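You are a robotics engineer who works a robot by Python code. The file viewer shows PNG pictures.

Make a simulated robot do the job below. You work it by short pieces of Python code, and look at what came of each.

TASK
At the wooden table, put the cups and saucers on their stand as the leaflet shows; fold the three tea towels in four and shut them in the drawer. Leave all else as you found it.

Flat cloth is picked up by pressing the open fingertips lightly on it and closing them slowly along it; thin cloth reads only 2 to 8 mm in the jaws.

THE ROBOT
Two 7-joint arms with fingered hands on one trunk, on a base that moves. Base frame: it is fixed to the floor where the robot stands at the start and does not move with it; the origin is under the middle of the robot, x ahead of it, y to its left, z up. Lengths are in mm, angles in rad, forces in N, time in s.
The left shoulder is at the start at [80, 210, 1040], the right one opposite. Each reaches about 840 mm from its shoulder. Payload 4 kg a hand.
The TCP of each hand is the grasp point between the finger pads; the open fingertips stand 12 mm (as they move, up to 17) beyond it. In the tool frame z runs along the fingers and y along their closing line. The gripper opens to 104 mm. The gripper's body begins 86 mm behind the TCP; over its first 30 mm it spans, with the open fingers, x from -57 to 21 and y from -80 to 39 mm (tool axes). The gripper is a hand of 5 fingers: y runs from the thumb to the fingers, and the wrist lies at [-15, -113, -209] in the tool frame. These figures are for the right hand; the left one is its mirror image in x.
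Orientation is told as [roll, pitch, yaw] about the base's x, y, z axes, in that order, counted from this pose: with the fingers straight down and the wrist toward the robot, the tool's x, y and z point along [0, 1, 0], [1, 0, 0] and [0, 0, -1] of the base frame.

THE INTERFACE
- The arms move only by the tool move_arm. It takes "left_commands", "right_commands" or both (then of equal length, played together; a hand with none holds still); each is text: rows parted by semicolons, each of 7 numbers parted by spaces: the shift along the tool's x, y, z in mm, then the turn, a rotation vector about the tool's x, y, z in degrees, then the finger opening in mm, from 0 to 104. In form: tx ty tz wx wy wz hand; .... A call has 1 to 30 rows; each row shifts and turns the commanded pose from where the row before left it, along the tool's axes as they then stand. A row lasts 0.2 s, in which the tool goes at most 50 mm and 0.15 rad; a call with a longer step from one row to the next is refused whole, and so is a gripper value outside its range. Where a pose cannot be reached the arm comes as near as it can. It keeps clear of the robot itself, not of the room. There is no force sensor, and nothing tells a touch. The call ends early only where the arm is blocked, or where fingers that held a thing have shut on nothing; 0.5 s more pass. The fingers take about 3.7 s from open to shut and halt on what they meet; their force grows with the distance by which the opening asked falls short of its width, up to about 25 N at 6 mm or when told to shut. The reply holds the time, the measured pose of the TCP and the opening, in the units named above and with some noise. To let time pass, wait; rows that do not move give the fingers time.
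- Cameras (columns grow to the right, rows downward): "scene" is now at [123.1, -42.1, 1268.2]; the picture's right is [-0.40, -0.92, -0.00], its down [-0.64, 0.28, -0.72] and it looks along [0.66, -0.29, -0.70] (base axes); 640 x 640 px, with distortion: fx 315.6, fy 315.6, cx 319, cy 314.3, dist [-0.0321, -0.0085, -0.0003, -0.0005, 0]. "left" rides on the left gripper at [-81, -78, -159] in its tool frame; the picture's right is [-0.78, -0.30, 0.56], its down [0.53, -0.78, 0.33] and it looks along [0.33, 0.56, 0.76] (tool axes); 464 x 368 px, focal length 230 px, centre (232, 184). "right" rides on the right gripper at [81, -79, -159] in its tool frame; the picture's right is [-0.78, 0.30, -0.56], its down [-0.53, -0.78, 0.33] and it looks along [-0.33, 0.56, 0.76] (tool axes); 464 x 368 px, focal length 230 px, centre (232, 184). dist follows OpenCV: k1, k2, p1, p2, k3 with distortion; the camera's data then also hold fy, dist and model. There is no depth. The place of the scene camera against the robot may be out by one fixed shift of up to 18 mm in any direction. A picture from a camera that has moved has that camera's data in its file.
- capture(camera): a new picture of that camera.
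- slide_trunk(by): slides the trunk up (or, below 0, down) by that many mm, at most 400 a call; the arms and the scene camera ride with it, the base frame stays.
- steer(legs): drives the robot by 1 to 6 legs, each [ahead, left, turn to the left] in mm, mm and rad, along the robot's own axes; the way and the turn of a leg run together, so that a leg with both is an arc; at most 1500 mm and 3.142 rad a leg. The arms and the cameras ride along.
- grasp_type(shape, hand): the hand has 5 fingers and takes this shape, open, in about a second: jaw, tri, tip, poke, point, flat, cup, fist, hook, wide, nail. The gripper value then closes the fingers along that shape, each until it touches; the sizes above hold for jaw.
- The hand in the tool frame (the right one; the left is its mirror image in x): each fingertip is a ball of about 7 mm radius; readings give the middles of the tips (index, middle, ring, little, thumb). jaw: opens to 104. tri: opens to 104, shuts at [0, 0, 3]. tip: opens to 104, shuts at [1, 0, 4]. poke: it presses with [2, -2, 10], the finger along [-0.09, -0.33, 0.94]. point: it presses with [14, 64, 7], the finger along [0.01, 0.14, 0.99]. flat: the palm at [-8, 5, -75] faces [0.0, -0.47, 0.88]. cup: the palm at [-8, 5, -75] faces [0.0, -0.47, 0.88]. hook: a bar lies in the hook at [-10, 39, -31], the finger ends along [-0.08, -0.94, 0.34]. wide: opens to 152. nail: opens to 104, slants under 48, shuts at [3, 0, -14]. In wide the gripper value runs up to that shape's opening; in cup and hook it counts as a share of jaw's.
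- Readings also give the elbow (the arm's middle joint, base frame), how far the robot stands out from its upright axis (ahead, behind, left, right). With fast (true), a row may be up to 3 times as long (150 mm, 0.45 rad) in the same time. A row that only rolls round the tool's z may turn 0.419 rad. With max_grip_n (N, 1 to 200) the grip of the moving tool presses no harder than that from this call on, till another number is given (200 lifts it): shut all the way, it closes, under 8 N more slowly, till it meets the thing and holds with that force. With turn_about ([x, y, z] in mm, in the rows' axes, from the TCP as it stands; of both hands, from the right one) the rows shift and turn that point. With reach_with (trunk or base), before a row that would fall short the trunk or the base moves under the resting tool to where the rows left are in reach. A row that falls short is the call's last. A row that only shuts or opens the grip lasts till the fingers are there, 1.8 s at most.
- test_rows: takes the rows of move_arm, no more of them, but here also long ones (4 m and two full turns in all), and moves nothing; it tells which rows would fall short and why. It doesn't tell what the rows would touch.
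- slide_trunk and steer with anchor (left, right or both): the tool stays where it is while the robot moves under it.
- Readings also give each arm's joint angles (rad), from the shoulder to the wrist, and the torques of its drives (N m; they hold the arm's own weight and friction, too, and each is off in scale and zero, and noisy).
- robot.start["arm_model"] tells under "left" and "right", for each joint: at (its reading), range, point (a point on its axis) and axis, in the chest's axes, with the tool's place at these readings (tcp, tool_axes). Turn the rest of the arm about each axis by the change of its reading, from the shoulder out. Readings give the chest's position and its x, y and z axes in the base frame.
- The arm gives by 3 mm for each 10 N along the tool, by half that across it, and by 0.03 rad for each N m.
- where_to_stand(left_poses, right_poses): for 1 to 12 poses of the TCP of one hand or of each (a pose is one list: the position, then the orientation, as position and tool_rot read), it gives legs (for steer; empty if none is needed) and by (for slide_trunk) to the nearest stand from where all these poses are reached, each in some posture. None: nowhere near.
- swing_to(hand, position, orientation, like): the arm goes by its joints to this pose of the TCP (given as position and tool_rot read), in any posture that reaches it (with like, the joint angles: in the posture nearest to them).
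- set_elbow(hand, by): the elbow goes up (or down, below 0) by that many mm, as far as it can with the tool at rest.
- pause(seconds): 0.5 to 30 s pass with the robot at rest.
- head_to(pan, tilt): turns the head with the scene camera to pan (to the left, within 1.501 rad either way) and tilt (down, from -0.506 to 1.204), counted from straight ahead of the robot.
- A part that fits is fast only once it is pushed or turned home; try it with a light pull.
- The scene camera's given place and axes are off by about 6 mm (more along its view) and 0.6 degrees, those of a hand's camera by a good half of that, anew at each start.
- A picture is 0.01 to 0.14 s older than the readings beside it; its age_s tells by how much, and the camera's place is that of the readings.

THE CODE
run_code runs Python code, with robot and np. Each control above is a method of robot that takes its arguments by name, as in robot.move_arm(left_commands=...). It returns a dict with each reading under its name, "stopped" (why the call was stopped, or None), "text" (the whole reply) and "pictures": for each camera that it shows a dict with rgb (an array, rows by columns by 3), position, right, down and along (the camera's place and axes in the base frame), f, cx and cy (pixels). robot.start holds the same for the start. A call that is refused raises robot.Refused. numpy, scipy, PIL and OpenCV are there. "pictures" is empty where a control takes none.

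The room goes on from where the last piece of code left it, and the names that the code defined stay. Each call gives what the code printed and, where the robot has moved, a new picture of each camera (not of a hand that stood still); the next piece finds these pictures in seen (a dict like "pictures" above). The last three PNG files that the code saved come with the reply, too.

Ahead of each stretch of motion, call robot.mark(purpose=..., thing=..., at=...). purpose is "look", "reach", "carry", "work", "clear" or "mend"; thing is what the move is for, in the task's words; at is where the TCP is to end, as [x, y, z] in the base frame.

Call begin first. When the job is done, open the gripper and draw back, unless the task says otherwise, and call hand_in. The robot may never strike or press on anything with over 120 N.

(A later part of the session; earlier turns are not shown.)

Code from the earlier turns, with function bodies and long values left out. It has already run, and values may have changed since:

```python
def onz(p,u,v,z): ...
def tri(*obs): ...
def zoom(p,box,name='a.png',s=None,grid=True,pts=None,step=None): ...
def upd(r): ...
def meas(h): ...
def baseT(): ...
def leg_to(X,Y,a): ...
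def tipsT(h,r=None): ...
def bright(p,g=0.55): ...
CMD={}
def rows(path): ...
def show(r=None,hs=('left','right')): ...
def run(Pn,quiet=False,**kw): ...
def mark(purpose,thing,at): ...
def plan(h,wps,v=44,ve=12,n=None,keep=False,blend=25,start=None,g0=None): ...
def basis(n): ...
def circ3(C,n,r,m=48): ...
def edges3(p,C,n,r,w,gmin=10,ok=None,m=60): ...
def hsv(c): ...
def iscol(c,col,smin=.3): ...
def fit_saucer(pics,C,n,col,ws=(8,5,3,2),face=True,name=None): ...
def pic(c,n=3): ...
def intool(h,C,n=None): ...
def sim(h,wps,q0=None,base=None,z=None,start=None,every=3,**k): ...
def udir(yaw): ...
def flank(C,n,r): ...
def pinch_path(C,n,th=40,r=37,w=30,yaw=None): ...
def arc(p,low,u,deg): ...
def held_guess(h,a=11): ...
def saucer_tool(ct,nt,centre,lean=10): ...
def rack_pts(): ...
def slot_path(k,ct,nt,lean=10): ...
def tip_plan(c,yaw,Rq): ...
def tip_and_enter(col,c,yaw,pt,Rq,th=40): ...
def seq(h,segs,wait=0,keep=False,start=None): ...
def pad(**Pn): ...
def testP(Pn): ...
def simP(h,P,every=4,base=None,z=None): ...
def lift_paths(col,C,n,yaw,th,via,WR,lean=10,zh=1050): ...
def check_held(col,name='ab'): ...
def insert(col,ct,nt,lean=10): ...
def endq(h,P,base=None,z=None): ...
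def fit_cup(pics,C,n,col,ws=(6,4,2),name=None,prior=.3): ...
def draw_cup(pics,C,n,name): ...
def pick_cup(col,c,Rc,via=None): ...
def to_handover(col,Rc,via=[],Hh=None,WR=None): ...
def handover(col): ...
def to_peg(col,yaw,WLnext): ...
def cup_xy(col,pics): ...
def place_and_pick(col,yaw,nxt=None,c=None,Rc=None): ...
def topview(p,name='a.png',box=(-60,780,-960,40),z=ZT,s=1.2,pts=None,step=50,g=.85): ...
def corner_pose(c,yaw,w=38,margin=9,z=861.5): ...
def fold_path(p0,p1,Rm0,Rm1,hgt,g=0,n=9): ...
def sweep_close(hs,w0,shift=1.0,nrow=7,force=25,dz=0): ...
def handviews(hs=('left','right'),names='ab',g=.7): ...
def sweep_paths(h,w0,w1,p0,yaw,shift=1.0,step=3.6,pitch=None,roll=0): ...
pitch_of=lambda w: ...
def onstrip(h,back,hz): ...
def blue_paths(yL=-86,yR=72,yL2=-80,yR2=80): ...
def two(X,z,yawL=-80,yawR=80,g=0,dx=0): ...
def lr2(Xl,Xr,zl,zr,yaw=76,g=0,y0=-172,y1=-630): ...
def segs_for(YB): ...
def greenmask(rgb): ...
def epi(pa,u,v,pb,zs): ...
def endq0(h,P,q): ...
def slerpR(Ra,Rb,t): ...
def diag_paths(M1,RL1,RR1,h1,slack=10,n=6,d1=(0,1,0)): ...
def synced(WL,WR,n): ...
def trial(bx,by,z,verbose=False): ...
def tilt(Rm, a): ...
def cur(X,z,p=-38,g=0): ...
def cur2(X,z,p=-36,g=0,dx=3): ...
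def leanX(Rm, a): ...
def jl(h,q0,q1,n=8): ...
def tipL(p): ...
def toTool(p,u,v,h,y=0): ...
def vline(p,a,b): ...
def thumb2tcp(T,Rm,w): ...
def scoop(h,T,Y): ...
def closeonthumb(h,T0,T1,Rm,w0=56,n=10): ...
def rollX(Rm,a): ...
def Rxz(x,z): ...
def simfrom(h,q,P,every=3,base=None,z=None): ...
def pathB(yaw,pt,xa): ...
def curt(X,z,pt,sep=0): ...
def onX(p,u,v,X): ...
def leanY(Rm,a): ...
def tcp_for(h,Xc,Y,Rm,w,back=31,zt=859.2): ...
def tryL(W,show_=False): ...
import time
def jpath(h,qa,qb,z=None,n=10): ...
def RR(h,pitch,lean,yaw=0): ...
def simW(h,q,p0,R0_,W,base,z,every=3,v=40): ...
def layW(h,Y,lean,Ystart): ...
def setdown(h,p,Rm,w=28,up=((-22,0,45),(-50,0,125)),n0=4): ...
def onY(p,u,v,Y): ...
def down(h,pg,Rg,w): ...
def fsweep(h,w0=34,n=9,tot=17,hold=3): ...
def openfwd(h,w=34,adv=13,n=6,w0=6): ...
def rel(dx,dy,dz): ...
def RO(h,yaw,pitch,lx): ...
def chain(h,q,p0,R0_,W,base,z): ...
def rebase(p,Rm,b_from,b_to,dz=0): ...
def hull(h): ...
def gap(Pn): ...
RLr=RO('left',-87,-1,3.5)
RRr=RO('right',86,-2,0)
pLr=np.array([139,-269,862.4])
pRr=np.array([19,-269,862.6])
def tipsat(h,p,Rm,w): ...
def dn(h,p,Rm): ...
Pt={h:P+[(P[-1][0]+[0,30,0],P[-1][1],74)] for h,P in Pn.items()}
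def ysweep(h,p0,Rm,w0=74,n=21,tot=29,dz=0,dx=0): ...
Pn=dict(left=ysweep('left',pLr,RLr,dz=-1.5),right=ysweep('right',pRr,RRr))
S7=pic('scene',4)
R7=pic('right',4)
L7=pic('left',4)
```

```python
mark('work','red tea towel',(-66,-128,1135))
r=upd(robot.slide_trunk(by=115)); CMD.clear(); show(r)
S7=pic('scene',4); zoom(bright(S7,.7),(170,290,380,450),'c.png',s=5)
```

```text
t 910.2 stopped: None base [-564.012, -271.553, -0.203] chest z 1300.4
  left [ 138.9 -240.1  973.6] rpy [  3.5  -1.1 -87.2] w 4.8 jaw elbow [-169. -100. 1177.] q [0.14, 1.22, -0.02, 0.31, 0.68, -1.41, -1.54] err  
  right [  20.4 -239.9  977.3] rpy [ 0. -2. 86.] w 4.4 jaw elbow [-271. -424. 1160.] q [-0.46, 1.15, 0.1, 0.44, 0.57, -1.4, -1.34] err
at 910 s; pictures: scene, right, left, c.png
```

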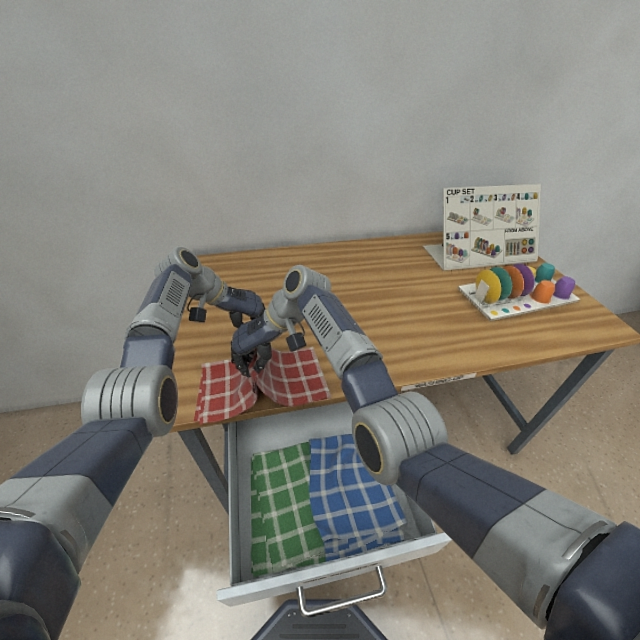

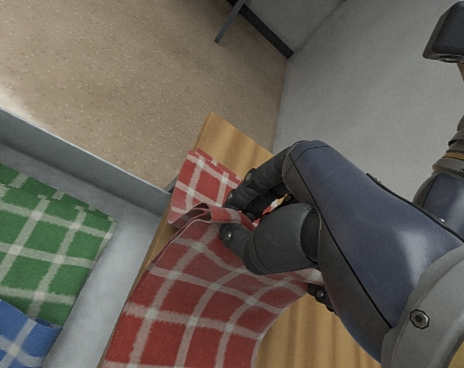

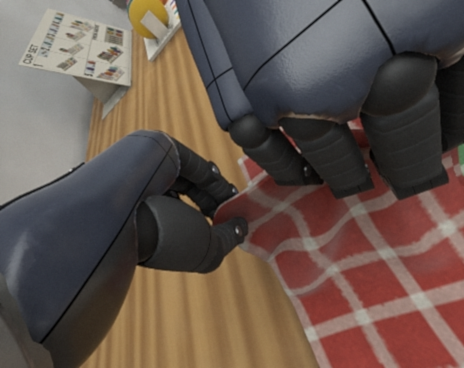

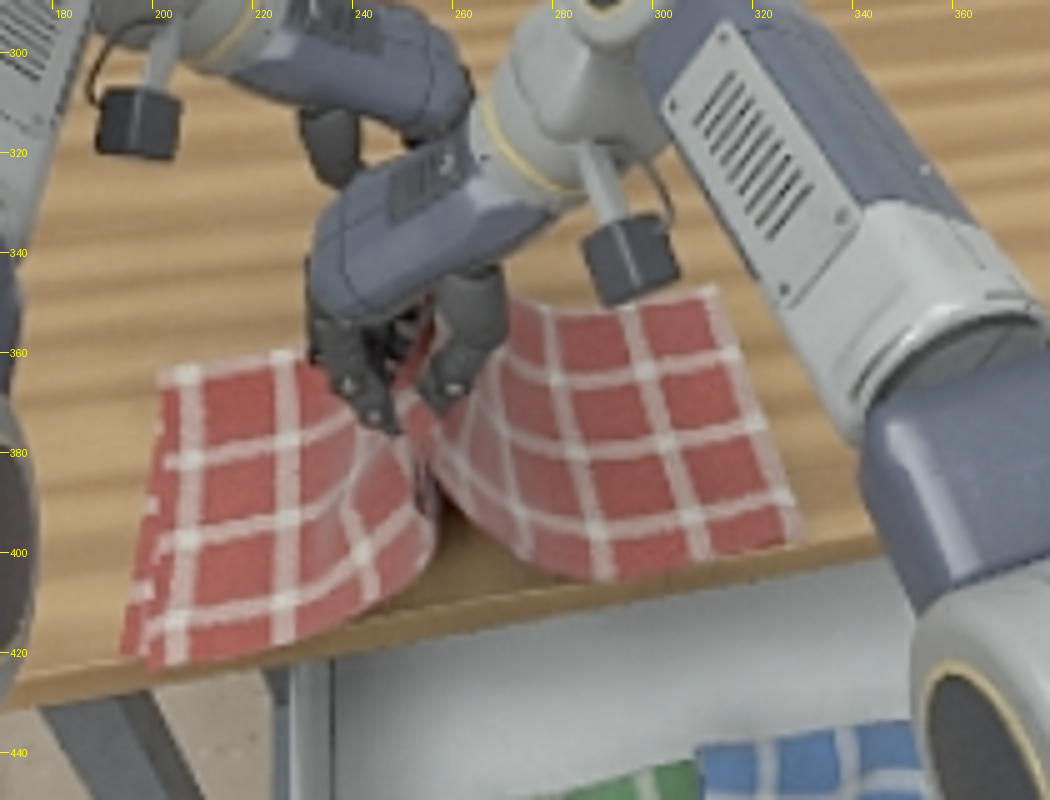

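```python
bL=np.array([-724,-300,-0.13]); b=baseT()
RLh=RO('left',-87,0,15); RRh=RO('right',87,0,15)
eL=rebase((-116,-112,1130),RLh,bL,b); eR=rebase((-235.5,-121,1130),RRh,bL,b); print(eL[0],eR[0])
WL=[((134,-235,1050),RO('left',-87,-1,7),0),((112,-205,1118),RO('left',-89,0,12),0),(eL[0],eL[1],0)]
WR=[((15,-238,1051),RO('right',86,-1,5),0),((-7,-208,1118),RO('right',85,0,11),0),(eR[0],eR[1],0)]
Pn=synced(WL,WR,12)
print(endq('left',Pn['left']),endq('right',Pn['right']),gap(Pn),max(np.linalg.norm(a[0]-b_[0]) for a,b_ in zip(Pn['left'],Pn['right'])))
if testP(Pn):
    r=run(Pn); time.sleep(0.8)
    S7=pic('scene',3); R7=pic('right',3); L7=pic('left',3)
    zoom(bright(L7,.7),(170,130,464,368),'a.png',s=4); zoom(bright(R7,.7),(100,130,360,368),'b.png',s=4); zoom(bright(S7,.7),(90,260,330,470),'c.png',s=5)
```

```text
[  56.1 -128.4 1130. ] [ -63.8 -128.7 1130. ]
([0.37, 1.04, -0.06, 1.22, 0.8, -1.97, -1.39], np.float64(0.04), np.float64(0.0), np.float64(0.11), 1131) ([-0.73, 1.08, -0.04, 1.13, 0.38, -1.59, -0.84], np.float64(0.37), np.float64(0.2), np.float64(0.09), 1142) [31, 31, 31, 31, 32, 33, 33, 34, 35, 36, 37, 38, 38] 119.83843290030116
12 rows: every row is in reach
t 913.2 stopped: None base [-563.915, -271.527, -0.203] chest z 1300.3
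  left [  53.3 -128.3 1132.2] rpy [ 15.2  -0.2 -90.7] w 4.8 jaw elbow [-200.  -40. 1127.] q [0.37, 1.02, -0.04, 1.27, 0.8, -1.99, -1.36] err [-2.7  0.1  2.2] 0.6
  right [ -65.4 -127.9 1131.1] rpy [-14.6   0.2  83.1] w 4.4 jaw elbow [-308. -364. 1141.] q [-0.74, 1.08, -0.05, 1.15, 0.39, -1.61, -0.83] err [-1.6  0.8  1.1] 0.5
at 915 s; pictures: scene, right, left, a.png, b.png, c.png
```

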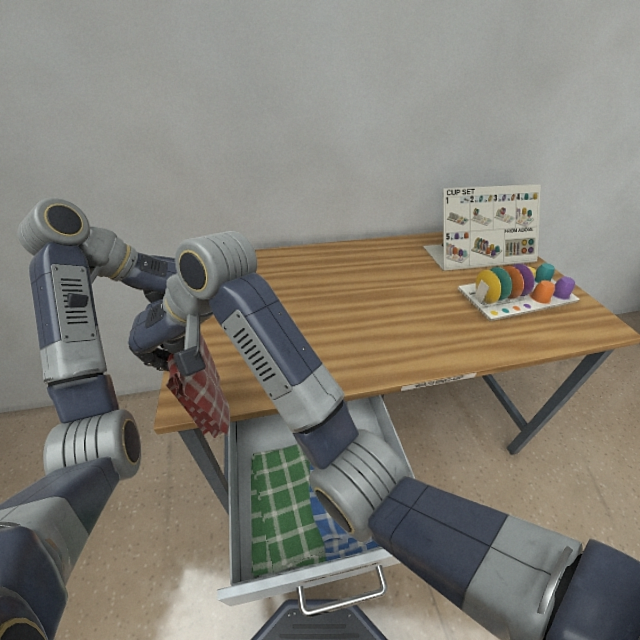

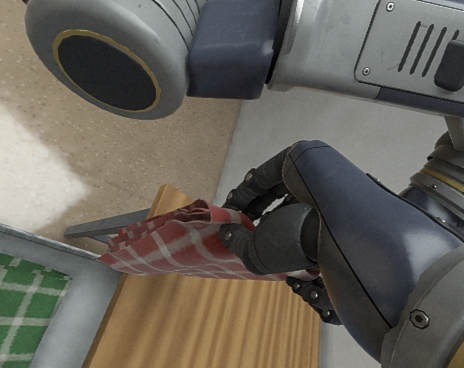

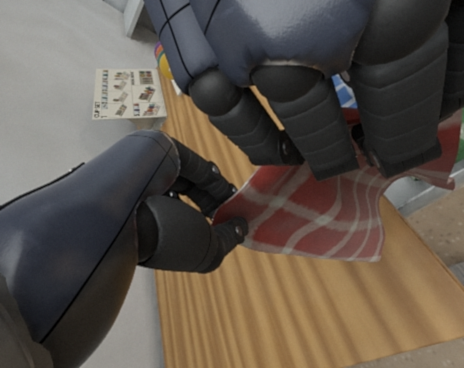

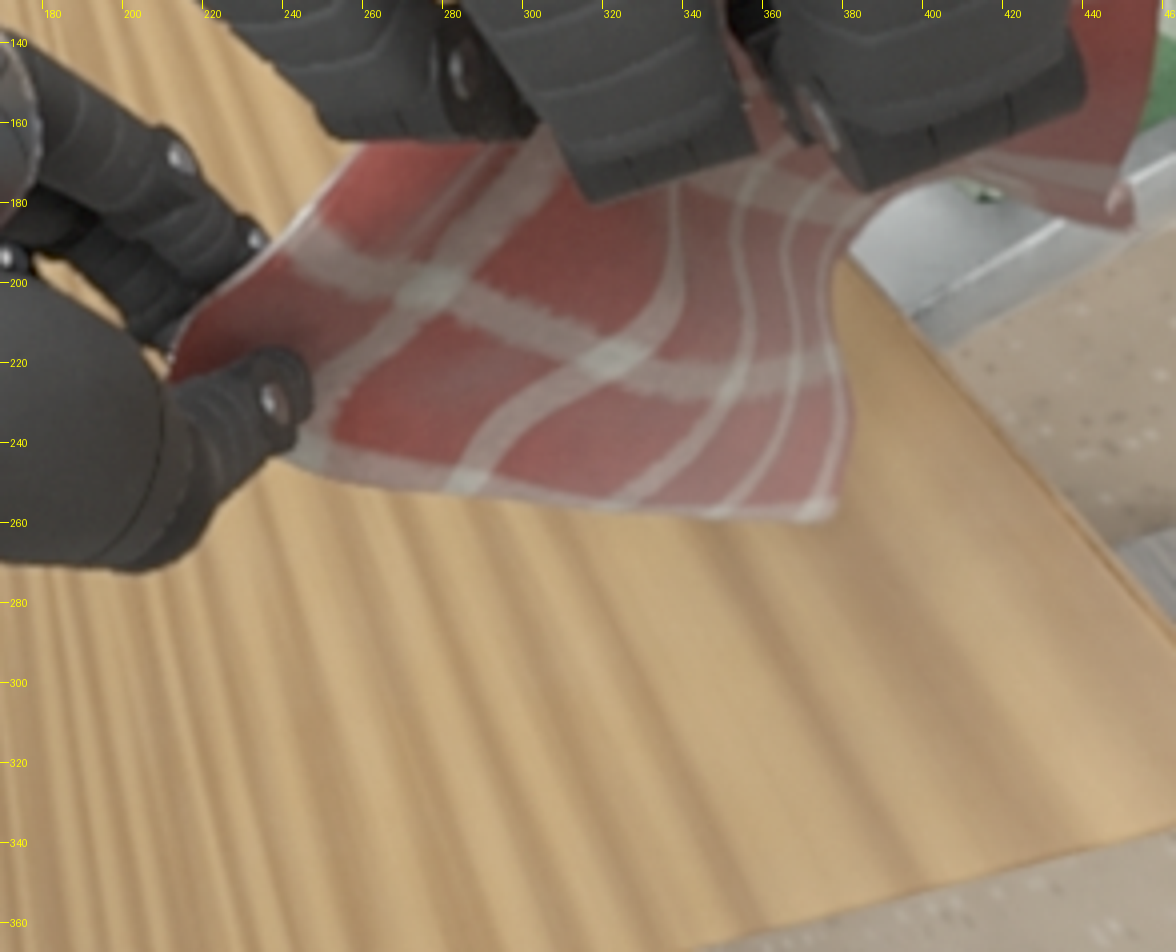

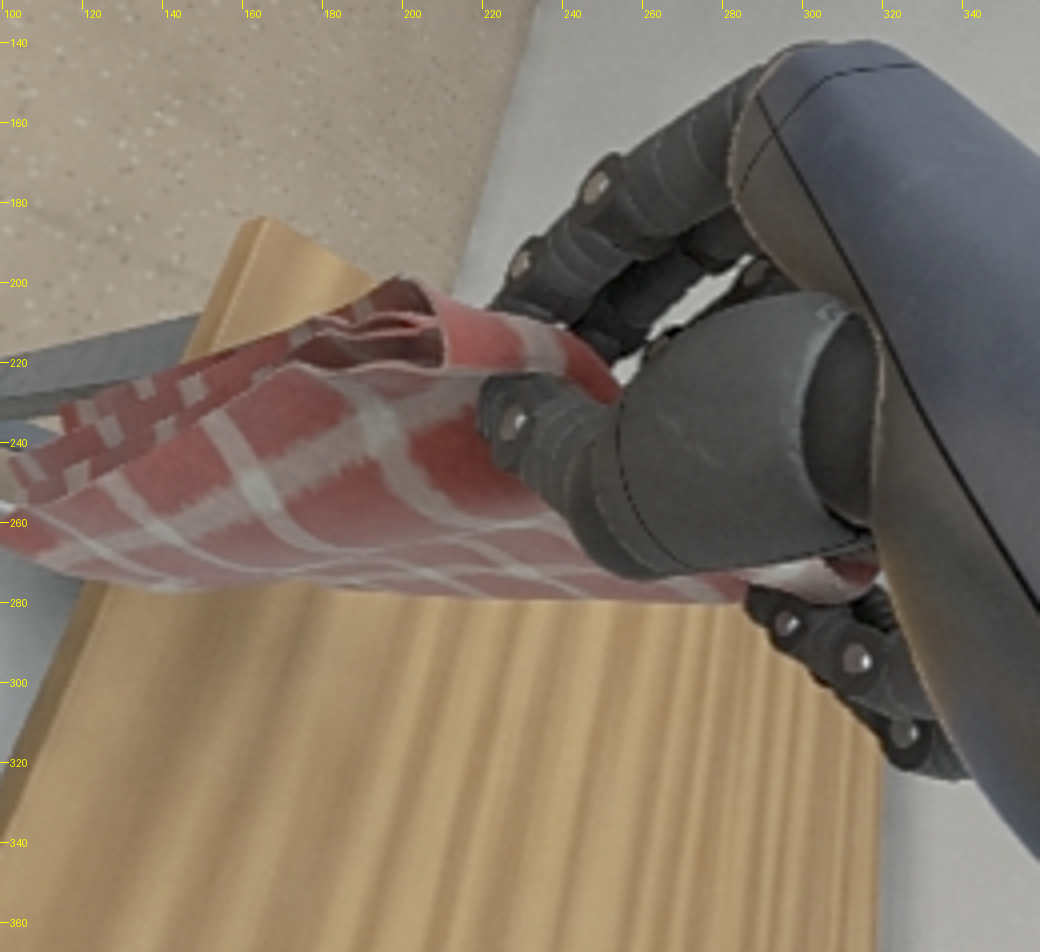

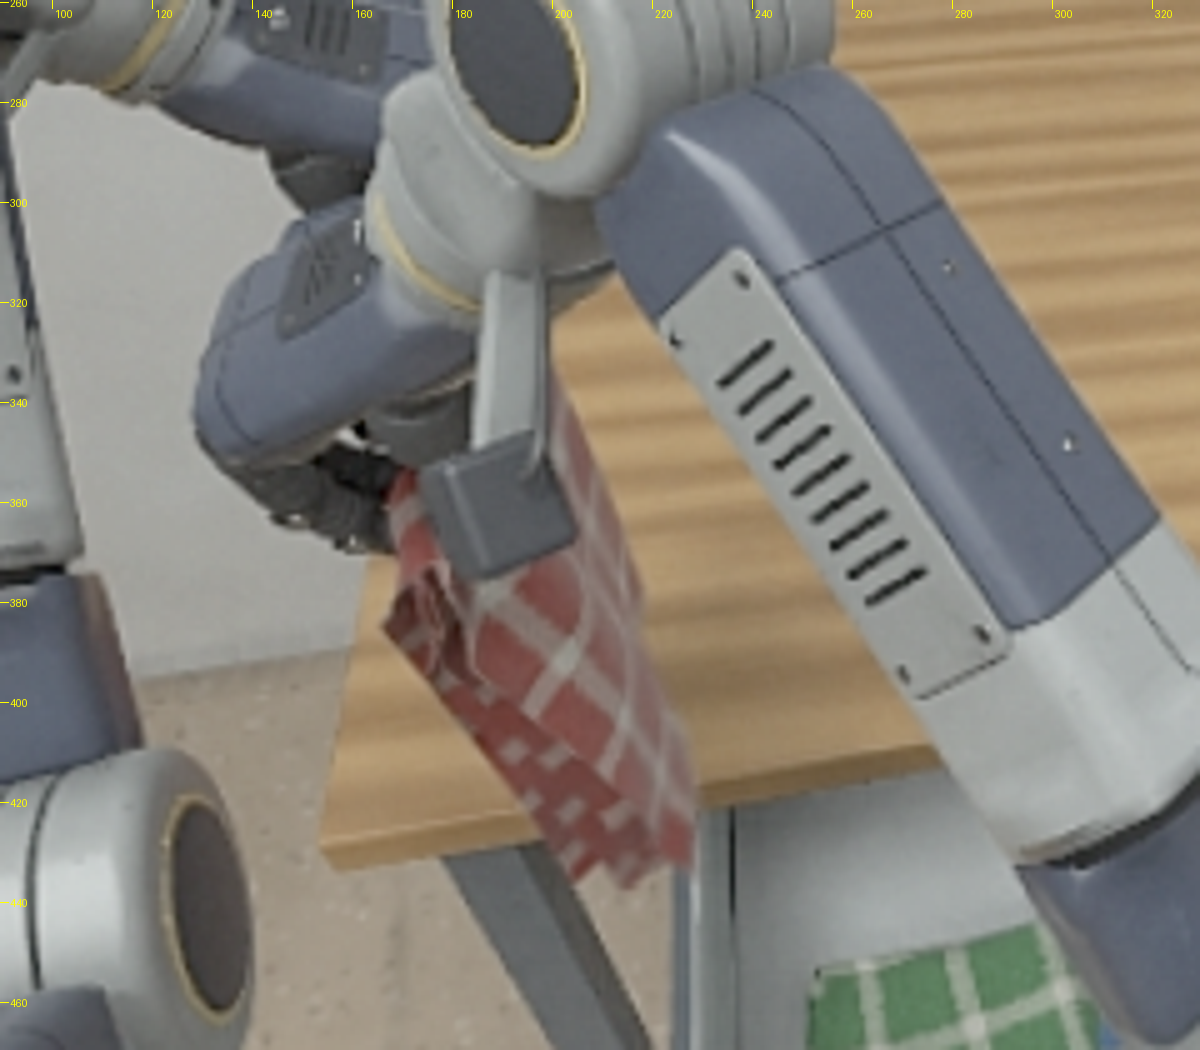

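```python
zoom(bright(R7,.7),(80,210,180,290),'b.png',s=10)
print(tri((S7,227.5,432),(R7,96,257)),tri((S7,214.5,437),(R7,101,245)),tri((S7,204,435),(R7,115,232),(L7,452,185)))
print('far corner',onX(L7,377,257,78),onX(L7,377,257,60),'mid',onX(L7,376,200,0),onX(L7,400,175,-35))
```

```text
(array([ -82.9, -168.4,  916.7]), [3.4, 3.4]) (array([ -86.3, -147.5,  916.3]), [2.3, 2.3]) (array([ -72.4, -123.7,  905.6]), [2.4, 2.0, 0.8])
far corner [  78.  -107.8  772.8] [  60.  -100.6  838. ] mid [  -0.  -155.8  900. ] [ -35.  -222.2  723.7]
at 915 s; pictures: b.png
```

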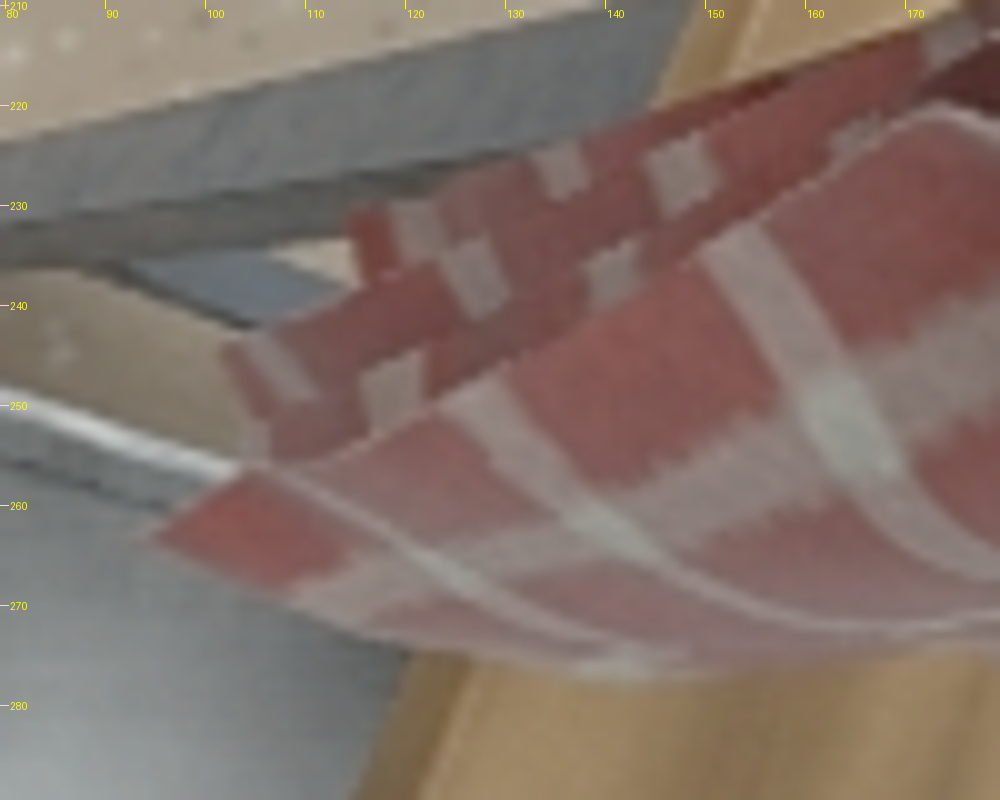

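```python
mark('carry','red tea towel',(-236,-428,748))
r=upd(robot.steer(legs=[leg_to(-724,-272,-0.125)])); CMD.clear(); show(r)
pl=meas('left')[0]; pr=meas('right')[0]
if not r['stopped'] and pl[0]<-85 and pr[1]>-112:
    r=upd(robot.slide_trunk(by=-136)); show(r)
```

```text
t 916.7 stopped: None base [-719.638, -273.426, -0.132] chest z 1300.3
  left [-116.3  -82.4 1132.3] rpy [ 15.1  -0.2 -86.2] w 4.8 jaw elbow [-375.  -14. 1127.] q [0.37, 1.02, -0.04, 1.26, 0.8, -1.99, -1.37] err  
  right [-234.9  -91.3 1131.2] rpy [-14.6   0.2  87.6] w 4.4 jaw elbow [-457. -345. 1141.] q [-0.74, 1.08, -0.05, 1.15, 0.39, -1.61, -0.83] err  
t 919.0 stopped: None base [-719.444, -273.375, -0.132] chest z 1164.9
  left [-117.1  -83.   997.6] rpy [ 15.1  -0.2 -86.2] w 4.8 jaw elbow [-375.  -14.  991.] q [0.37, 1.02, -0.04, 1.27, 0.8, -2.0, -1.36] err  
  right [-234.8  -91.5  995.8] rpy [-14.6   0.1  87.6] w 4.4 jaw elbow [-457. -345. 1005.] q [-0.74, 1.08, -0.05, 1.15, 0.39, -1.61, -0.83] err
at 919 s; pictures: scene, right, left
```

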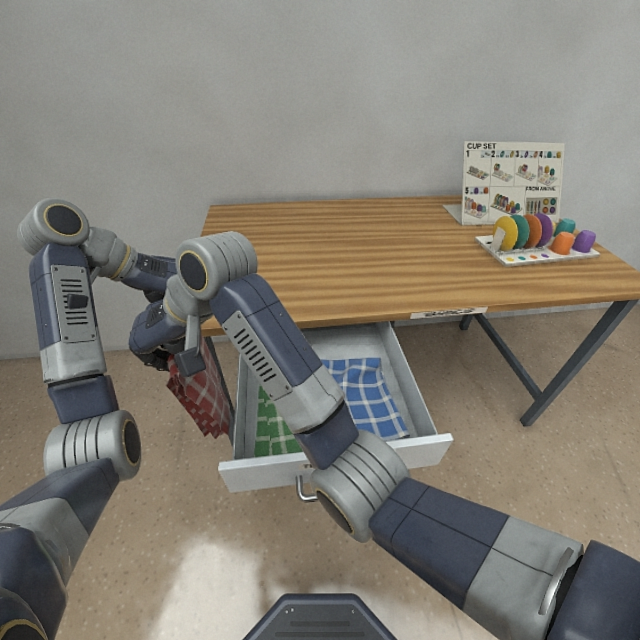

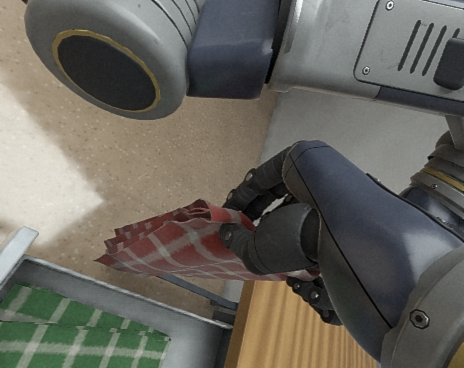

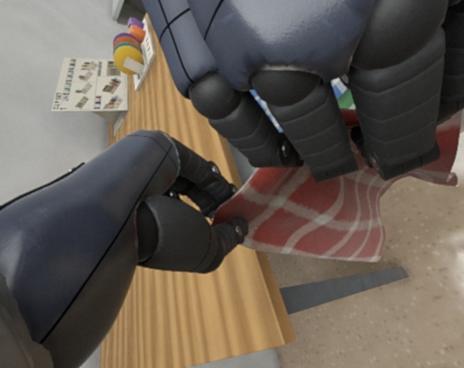

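```python
def lay2(Y,z,lx,pL=0,pR=0): return ((-116.5,Y+4.5,z),RO('left',-86,pL,lx),0),((-235.5,Y-4.5,z),RO('right',87,pR,lx),0)
A=[lay2(-165,982,15),lay2(-238,942,14),lay2(-302,882,12)]
B=[lay2(-360,838,9),lay2(-405,790,7),lay2(-430,750,6)]
Pf=synced([a[0] for a in A+B],[a[1] for a in A+B],20); print(endq('left',Pf['left']),endq('right',Pf['right'])); okf=testP(Pf)
Pn=synced([a[0] for a in A],[a[1] for a in A],12)
if testP(Pn):
    r=run(Pn)
    S7=pic('scene',3); R7=pic('right',3); L7=pic('left',3)
    zoom(bright(L7,.7),(170,130,464,368),'a.png',s=4); zoom(bright(R7,.7),(40,130,360,368),'b.png',s=3); zoom(bright(S7,.7),(200,310,400,480),'c.png',s=5)
```

```text
([-0.29, 0.98, -0.16, 0.45, 0.7, -1.05, -1.24], np.float64(0.03), np.float64(0.3), np.float64(0.09), 950) ([-0.1, 0.52, 0.17, 1.2, 0.58, -1.69, -1.65], np.float64(0.24), np.float64(0.3), np.float64(0.07), 896)
20 rows: every row is in reach
12 rows: every row is in reach
t 922.3 stopped: None base [-719.541, -273.4, -0.132] chest z 1165.0
  left [-116.8 -298.2  880.4] rpy [ 12.    0.1 -86.3] w 4.6 jaw elbow [-402.  -83.  952.] q [0.05, 0.84, -0.3, 1.18, 0.74, -1.51, -1.11] err [-0.3 -0.7 -1.6] 0.3
  right [-235.3 -306.   881.6] rpy [-12.    0.1  87.2] w 4.4 jaw elbow [-511. -453.  911.] q [-0.36, 0.63, 0.07, 1.52, 0.56, -1.76, -1.21] err [ 0.2  0.5 -0.4] 0.2
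at 923 s; pictures: scene, right, left, a.png, b.png, c.png
```

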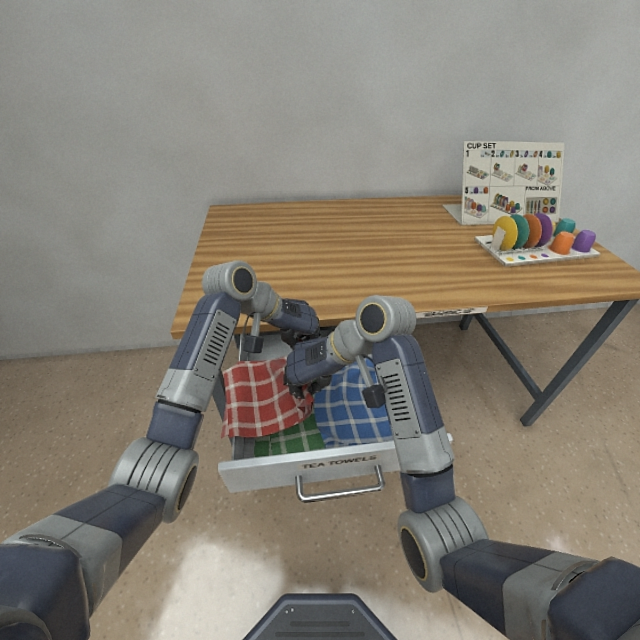

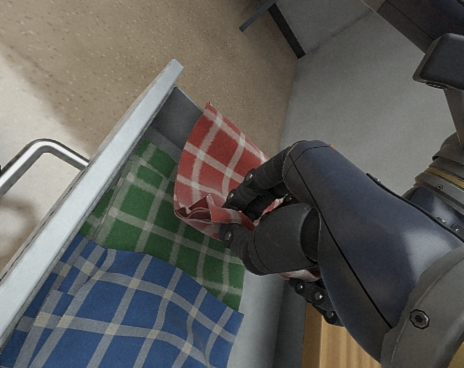

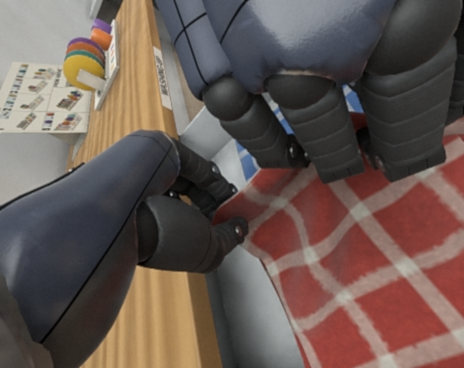

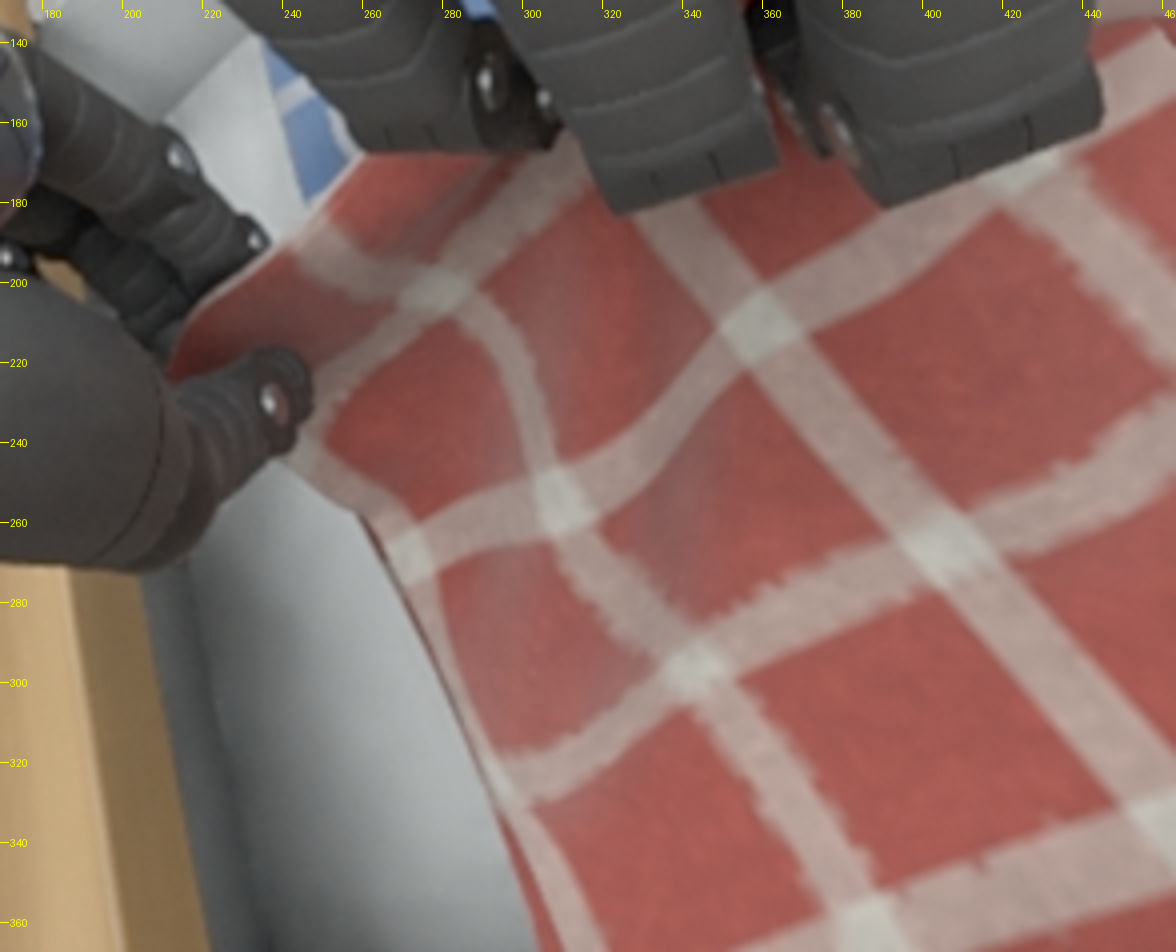

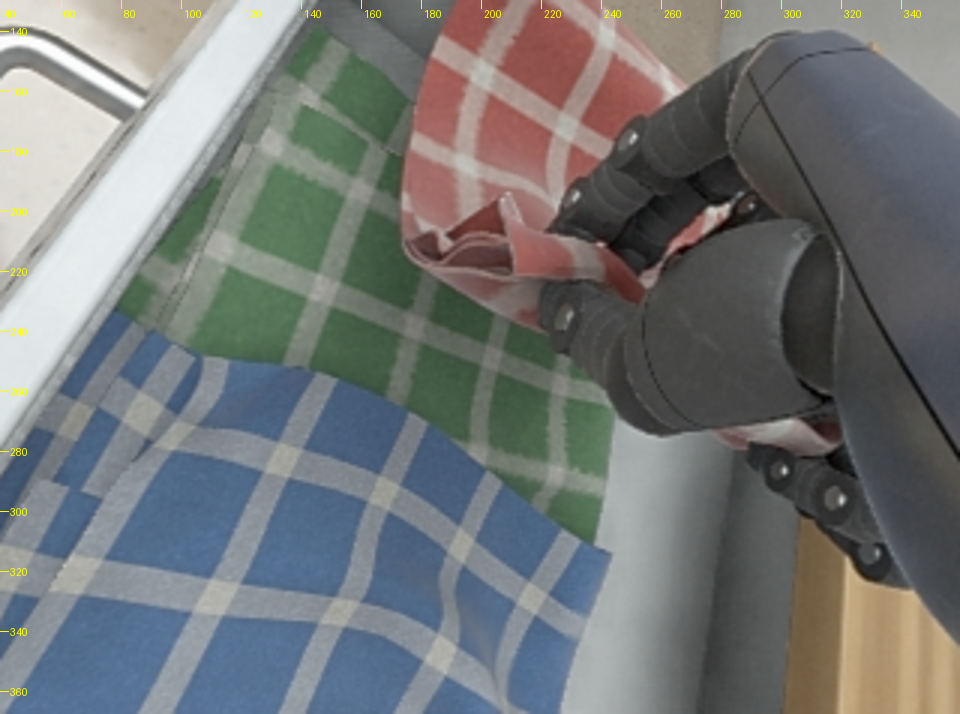

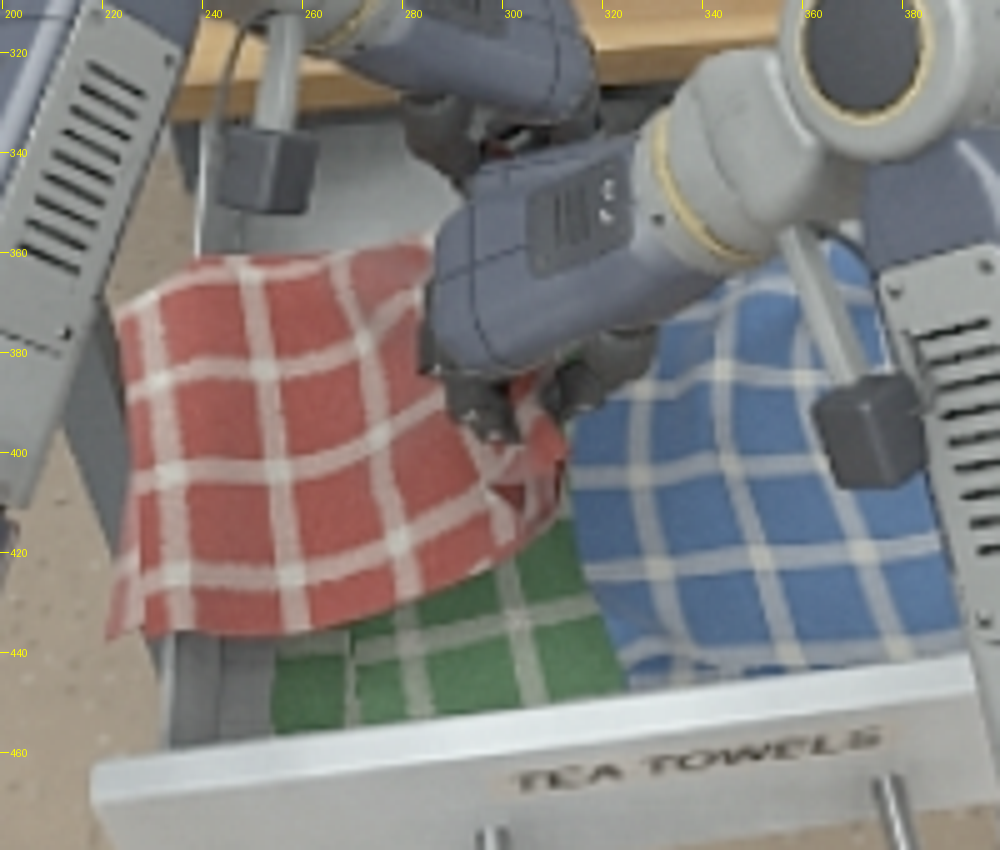

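```python
def lay3(Y,zl,zr,lx,pL=0,pR=0): return ((-116.5,Y+4.5,zl),RO('left',-86,pL,lx),0),((-235.5,Y-4.5,zr),RO('right',87,pR,lx),0)
B=[lay3(-355,836,834,10,1,-3),lay3(-400,796,790,8,3,-6)]; C=[lay3(-430,757,744,7,4,-8)]
Pf=synced([a[0] for a in B+C],[a[1] for a in B+C],12); print(endq('left',Pf['left']),endq('right',Pf['right']),gap(Pf)); okf=testP(Pf)
Pn=synced([a[0] for a in B],[a[1] for a in B],8)
if okf:
    r=run(Pn)
    S7=pic('scene',3); R7=pic('right',3); L7=pic('left',3)
    zoom(bright(R7,.7),(40,100,360,368),'b.png',s=3); topview(S7,'c.png',box=(-325,0,-570,-130),z=725,s=2.4,step=25,g=.7)
```

```text
([-0.28, 1.01, -0.33, 0.45, 0.74, -1.05, -1.14], np.float64(0.42), np.float64(0.2), np.float64(0.09), 953) ([-0.06, 0.51, 0.21, 1.14, 0.7, -1.67, -1.74], np.float64(0.26), np.float64(0.2), np.float64(0.06), 894) [35, 35, 35, 35, 35, 36, 36, 35, 35, 34, 34, 34, 34]
12 rows: every row is in reach
t 924.8 stopped: None base [-719.541, -273.4, -0.132] chest z 1165.0
  left [-116.1 -395.8  795.3] rpy [  7.9   2.9 -85.9] w 4.6 jaw elbow [-394. -137.  970.] q [-0.18, 0.93, -0.34, 0.75, 0.7, -1.21, -1.08] err [ 0.4 -0.3 -0.7] 0.2
  right [-235.2 -405.5  790.6] rpy [-8.3 -5.9 86.9] w 4.4 jaw elbow [-541. -488.  892.] q [-0.13, 0.5, 0.17, 1.34, 0.69, -1.72, -1.57] err [ 0.3 -1.   0.6] 0.3
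at 925 s; pictures: scene, right, left, b.png, c.png
```

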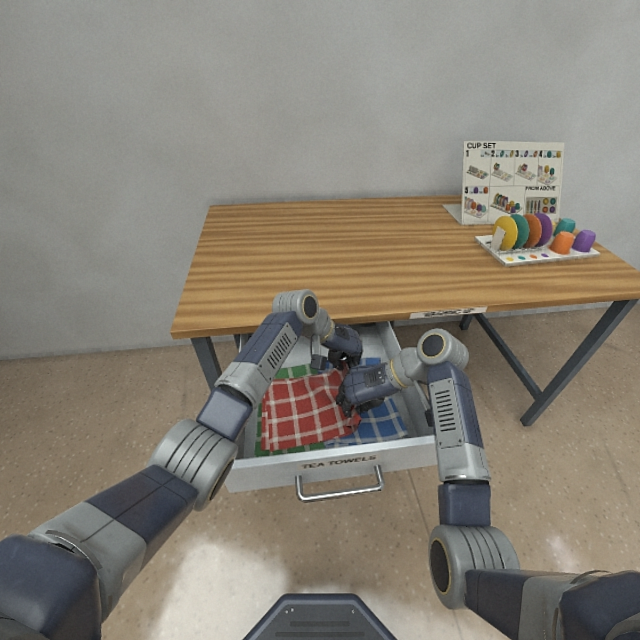

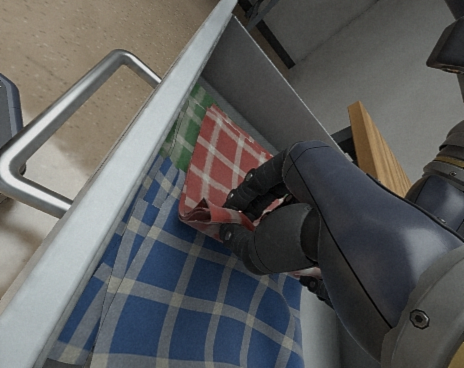

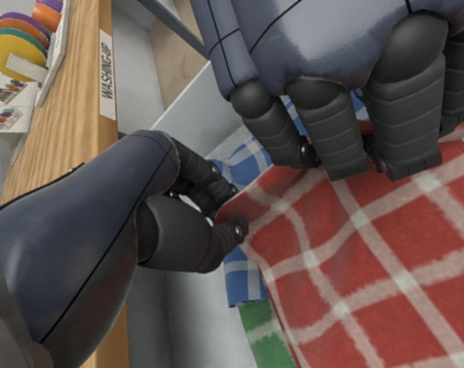

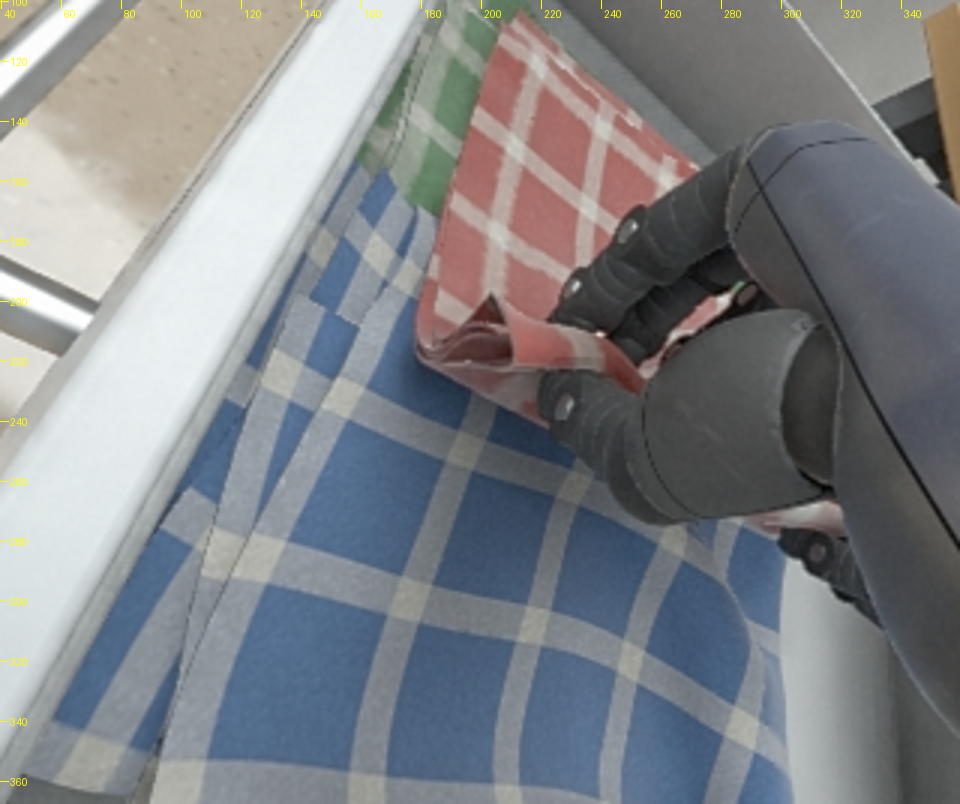

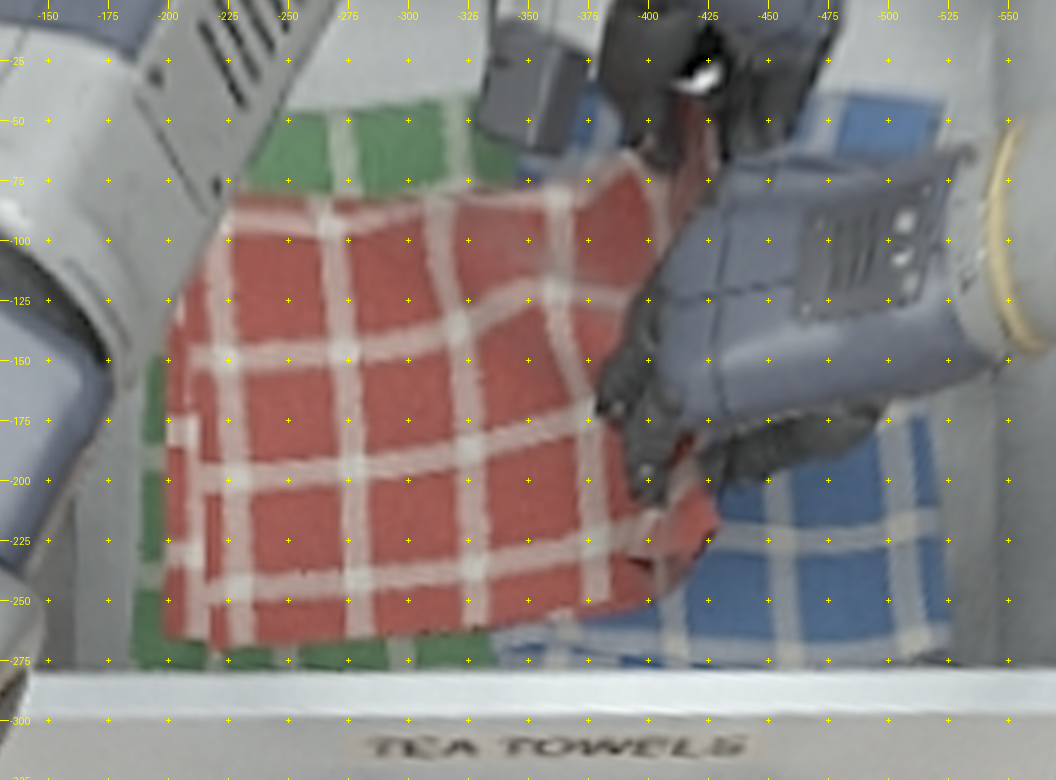

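```python
cl,cr=lay3(-431,756,743,7,4,-8)
Pn=synced([cl],[cr],5)
for h in Pn:
    p,Rm,_=Pn[h][-1]; Pn[h]+=[(p+np.array([0,-17*i/7,0]),Rm,5+35*i/7) for i in range(1,8)]; Pn[h]+=[Pn[h][-1]]
print(endq('left',Pn['left']),endq('right',Pn['right']))
if testP(Pn):
    r=run(Pn)
    S7=pic('scene',3); R7=pic('right',3); L7=pic('left',3)
    zoom(bright(L7,.7),(170,130,400,368),'a.png',s=4); zoom(bright(R7,.7),(130,130,360,340),'b.png',s=4); topview(S7,'c.png',box=(-325,0,-570,-130),z=725,s=2.4,step=25,g=.7)
```

```text
([-0.33, 1.07, -0.32, 0.34, 0.75, -1.0, -1.15], np.float64(0.31), np.float64(0.3), np.float64(0.07), 974) ([-0.01, 0.52, 0.2, 1.12, 0.7, -1.7, -1.78], np.float64(0.3), np.float64(0.2), np.float64(0.05), 894)
13 rows: every row is in reach
t 928.3 stopped: None base [-719.444, -273.375, -0.132] chest z 1164.5
  left [-114.2 -442.6  756.7] rpy [  7.1   3.8 -86.1] w 37.8 jaw elbow [-385. -178. 1000.] q [-0.32, 1.05, -0.31, 0.39, 0.74, -1.02, -1.14] err [2.3 0.9 0.7] 0.3
  right [-236.6 -452.   741.2] rpy [-6.8 -8.3 86.9] w 38.0 jaw elbow [-539. -499.  892.] q [-0.03, 0.5, 0.24, 1.16, 0.69, -1.71, -1.78] err [-1.1  0.5 -1.8] 0.4
at 928 s; pictures: scene, right, left, a.png, b.png, c.png
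```

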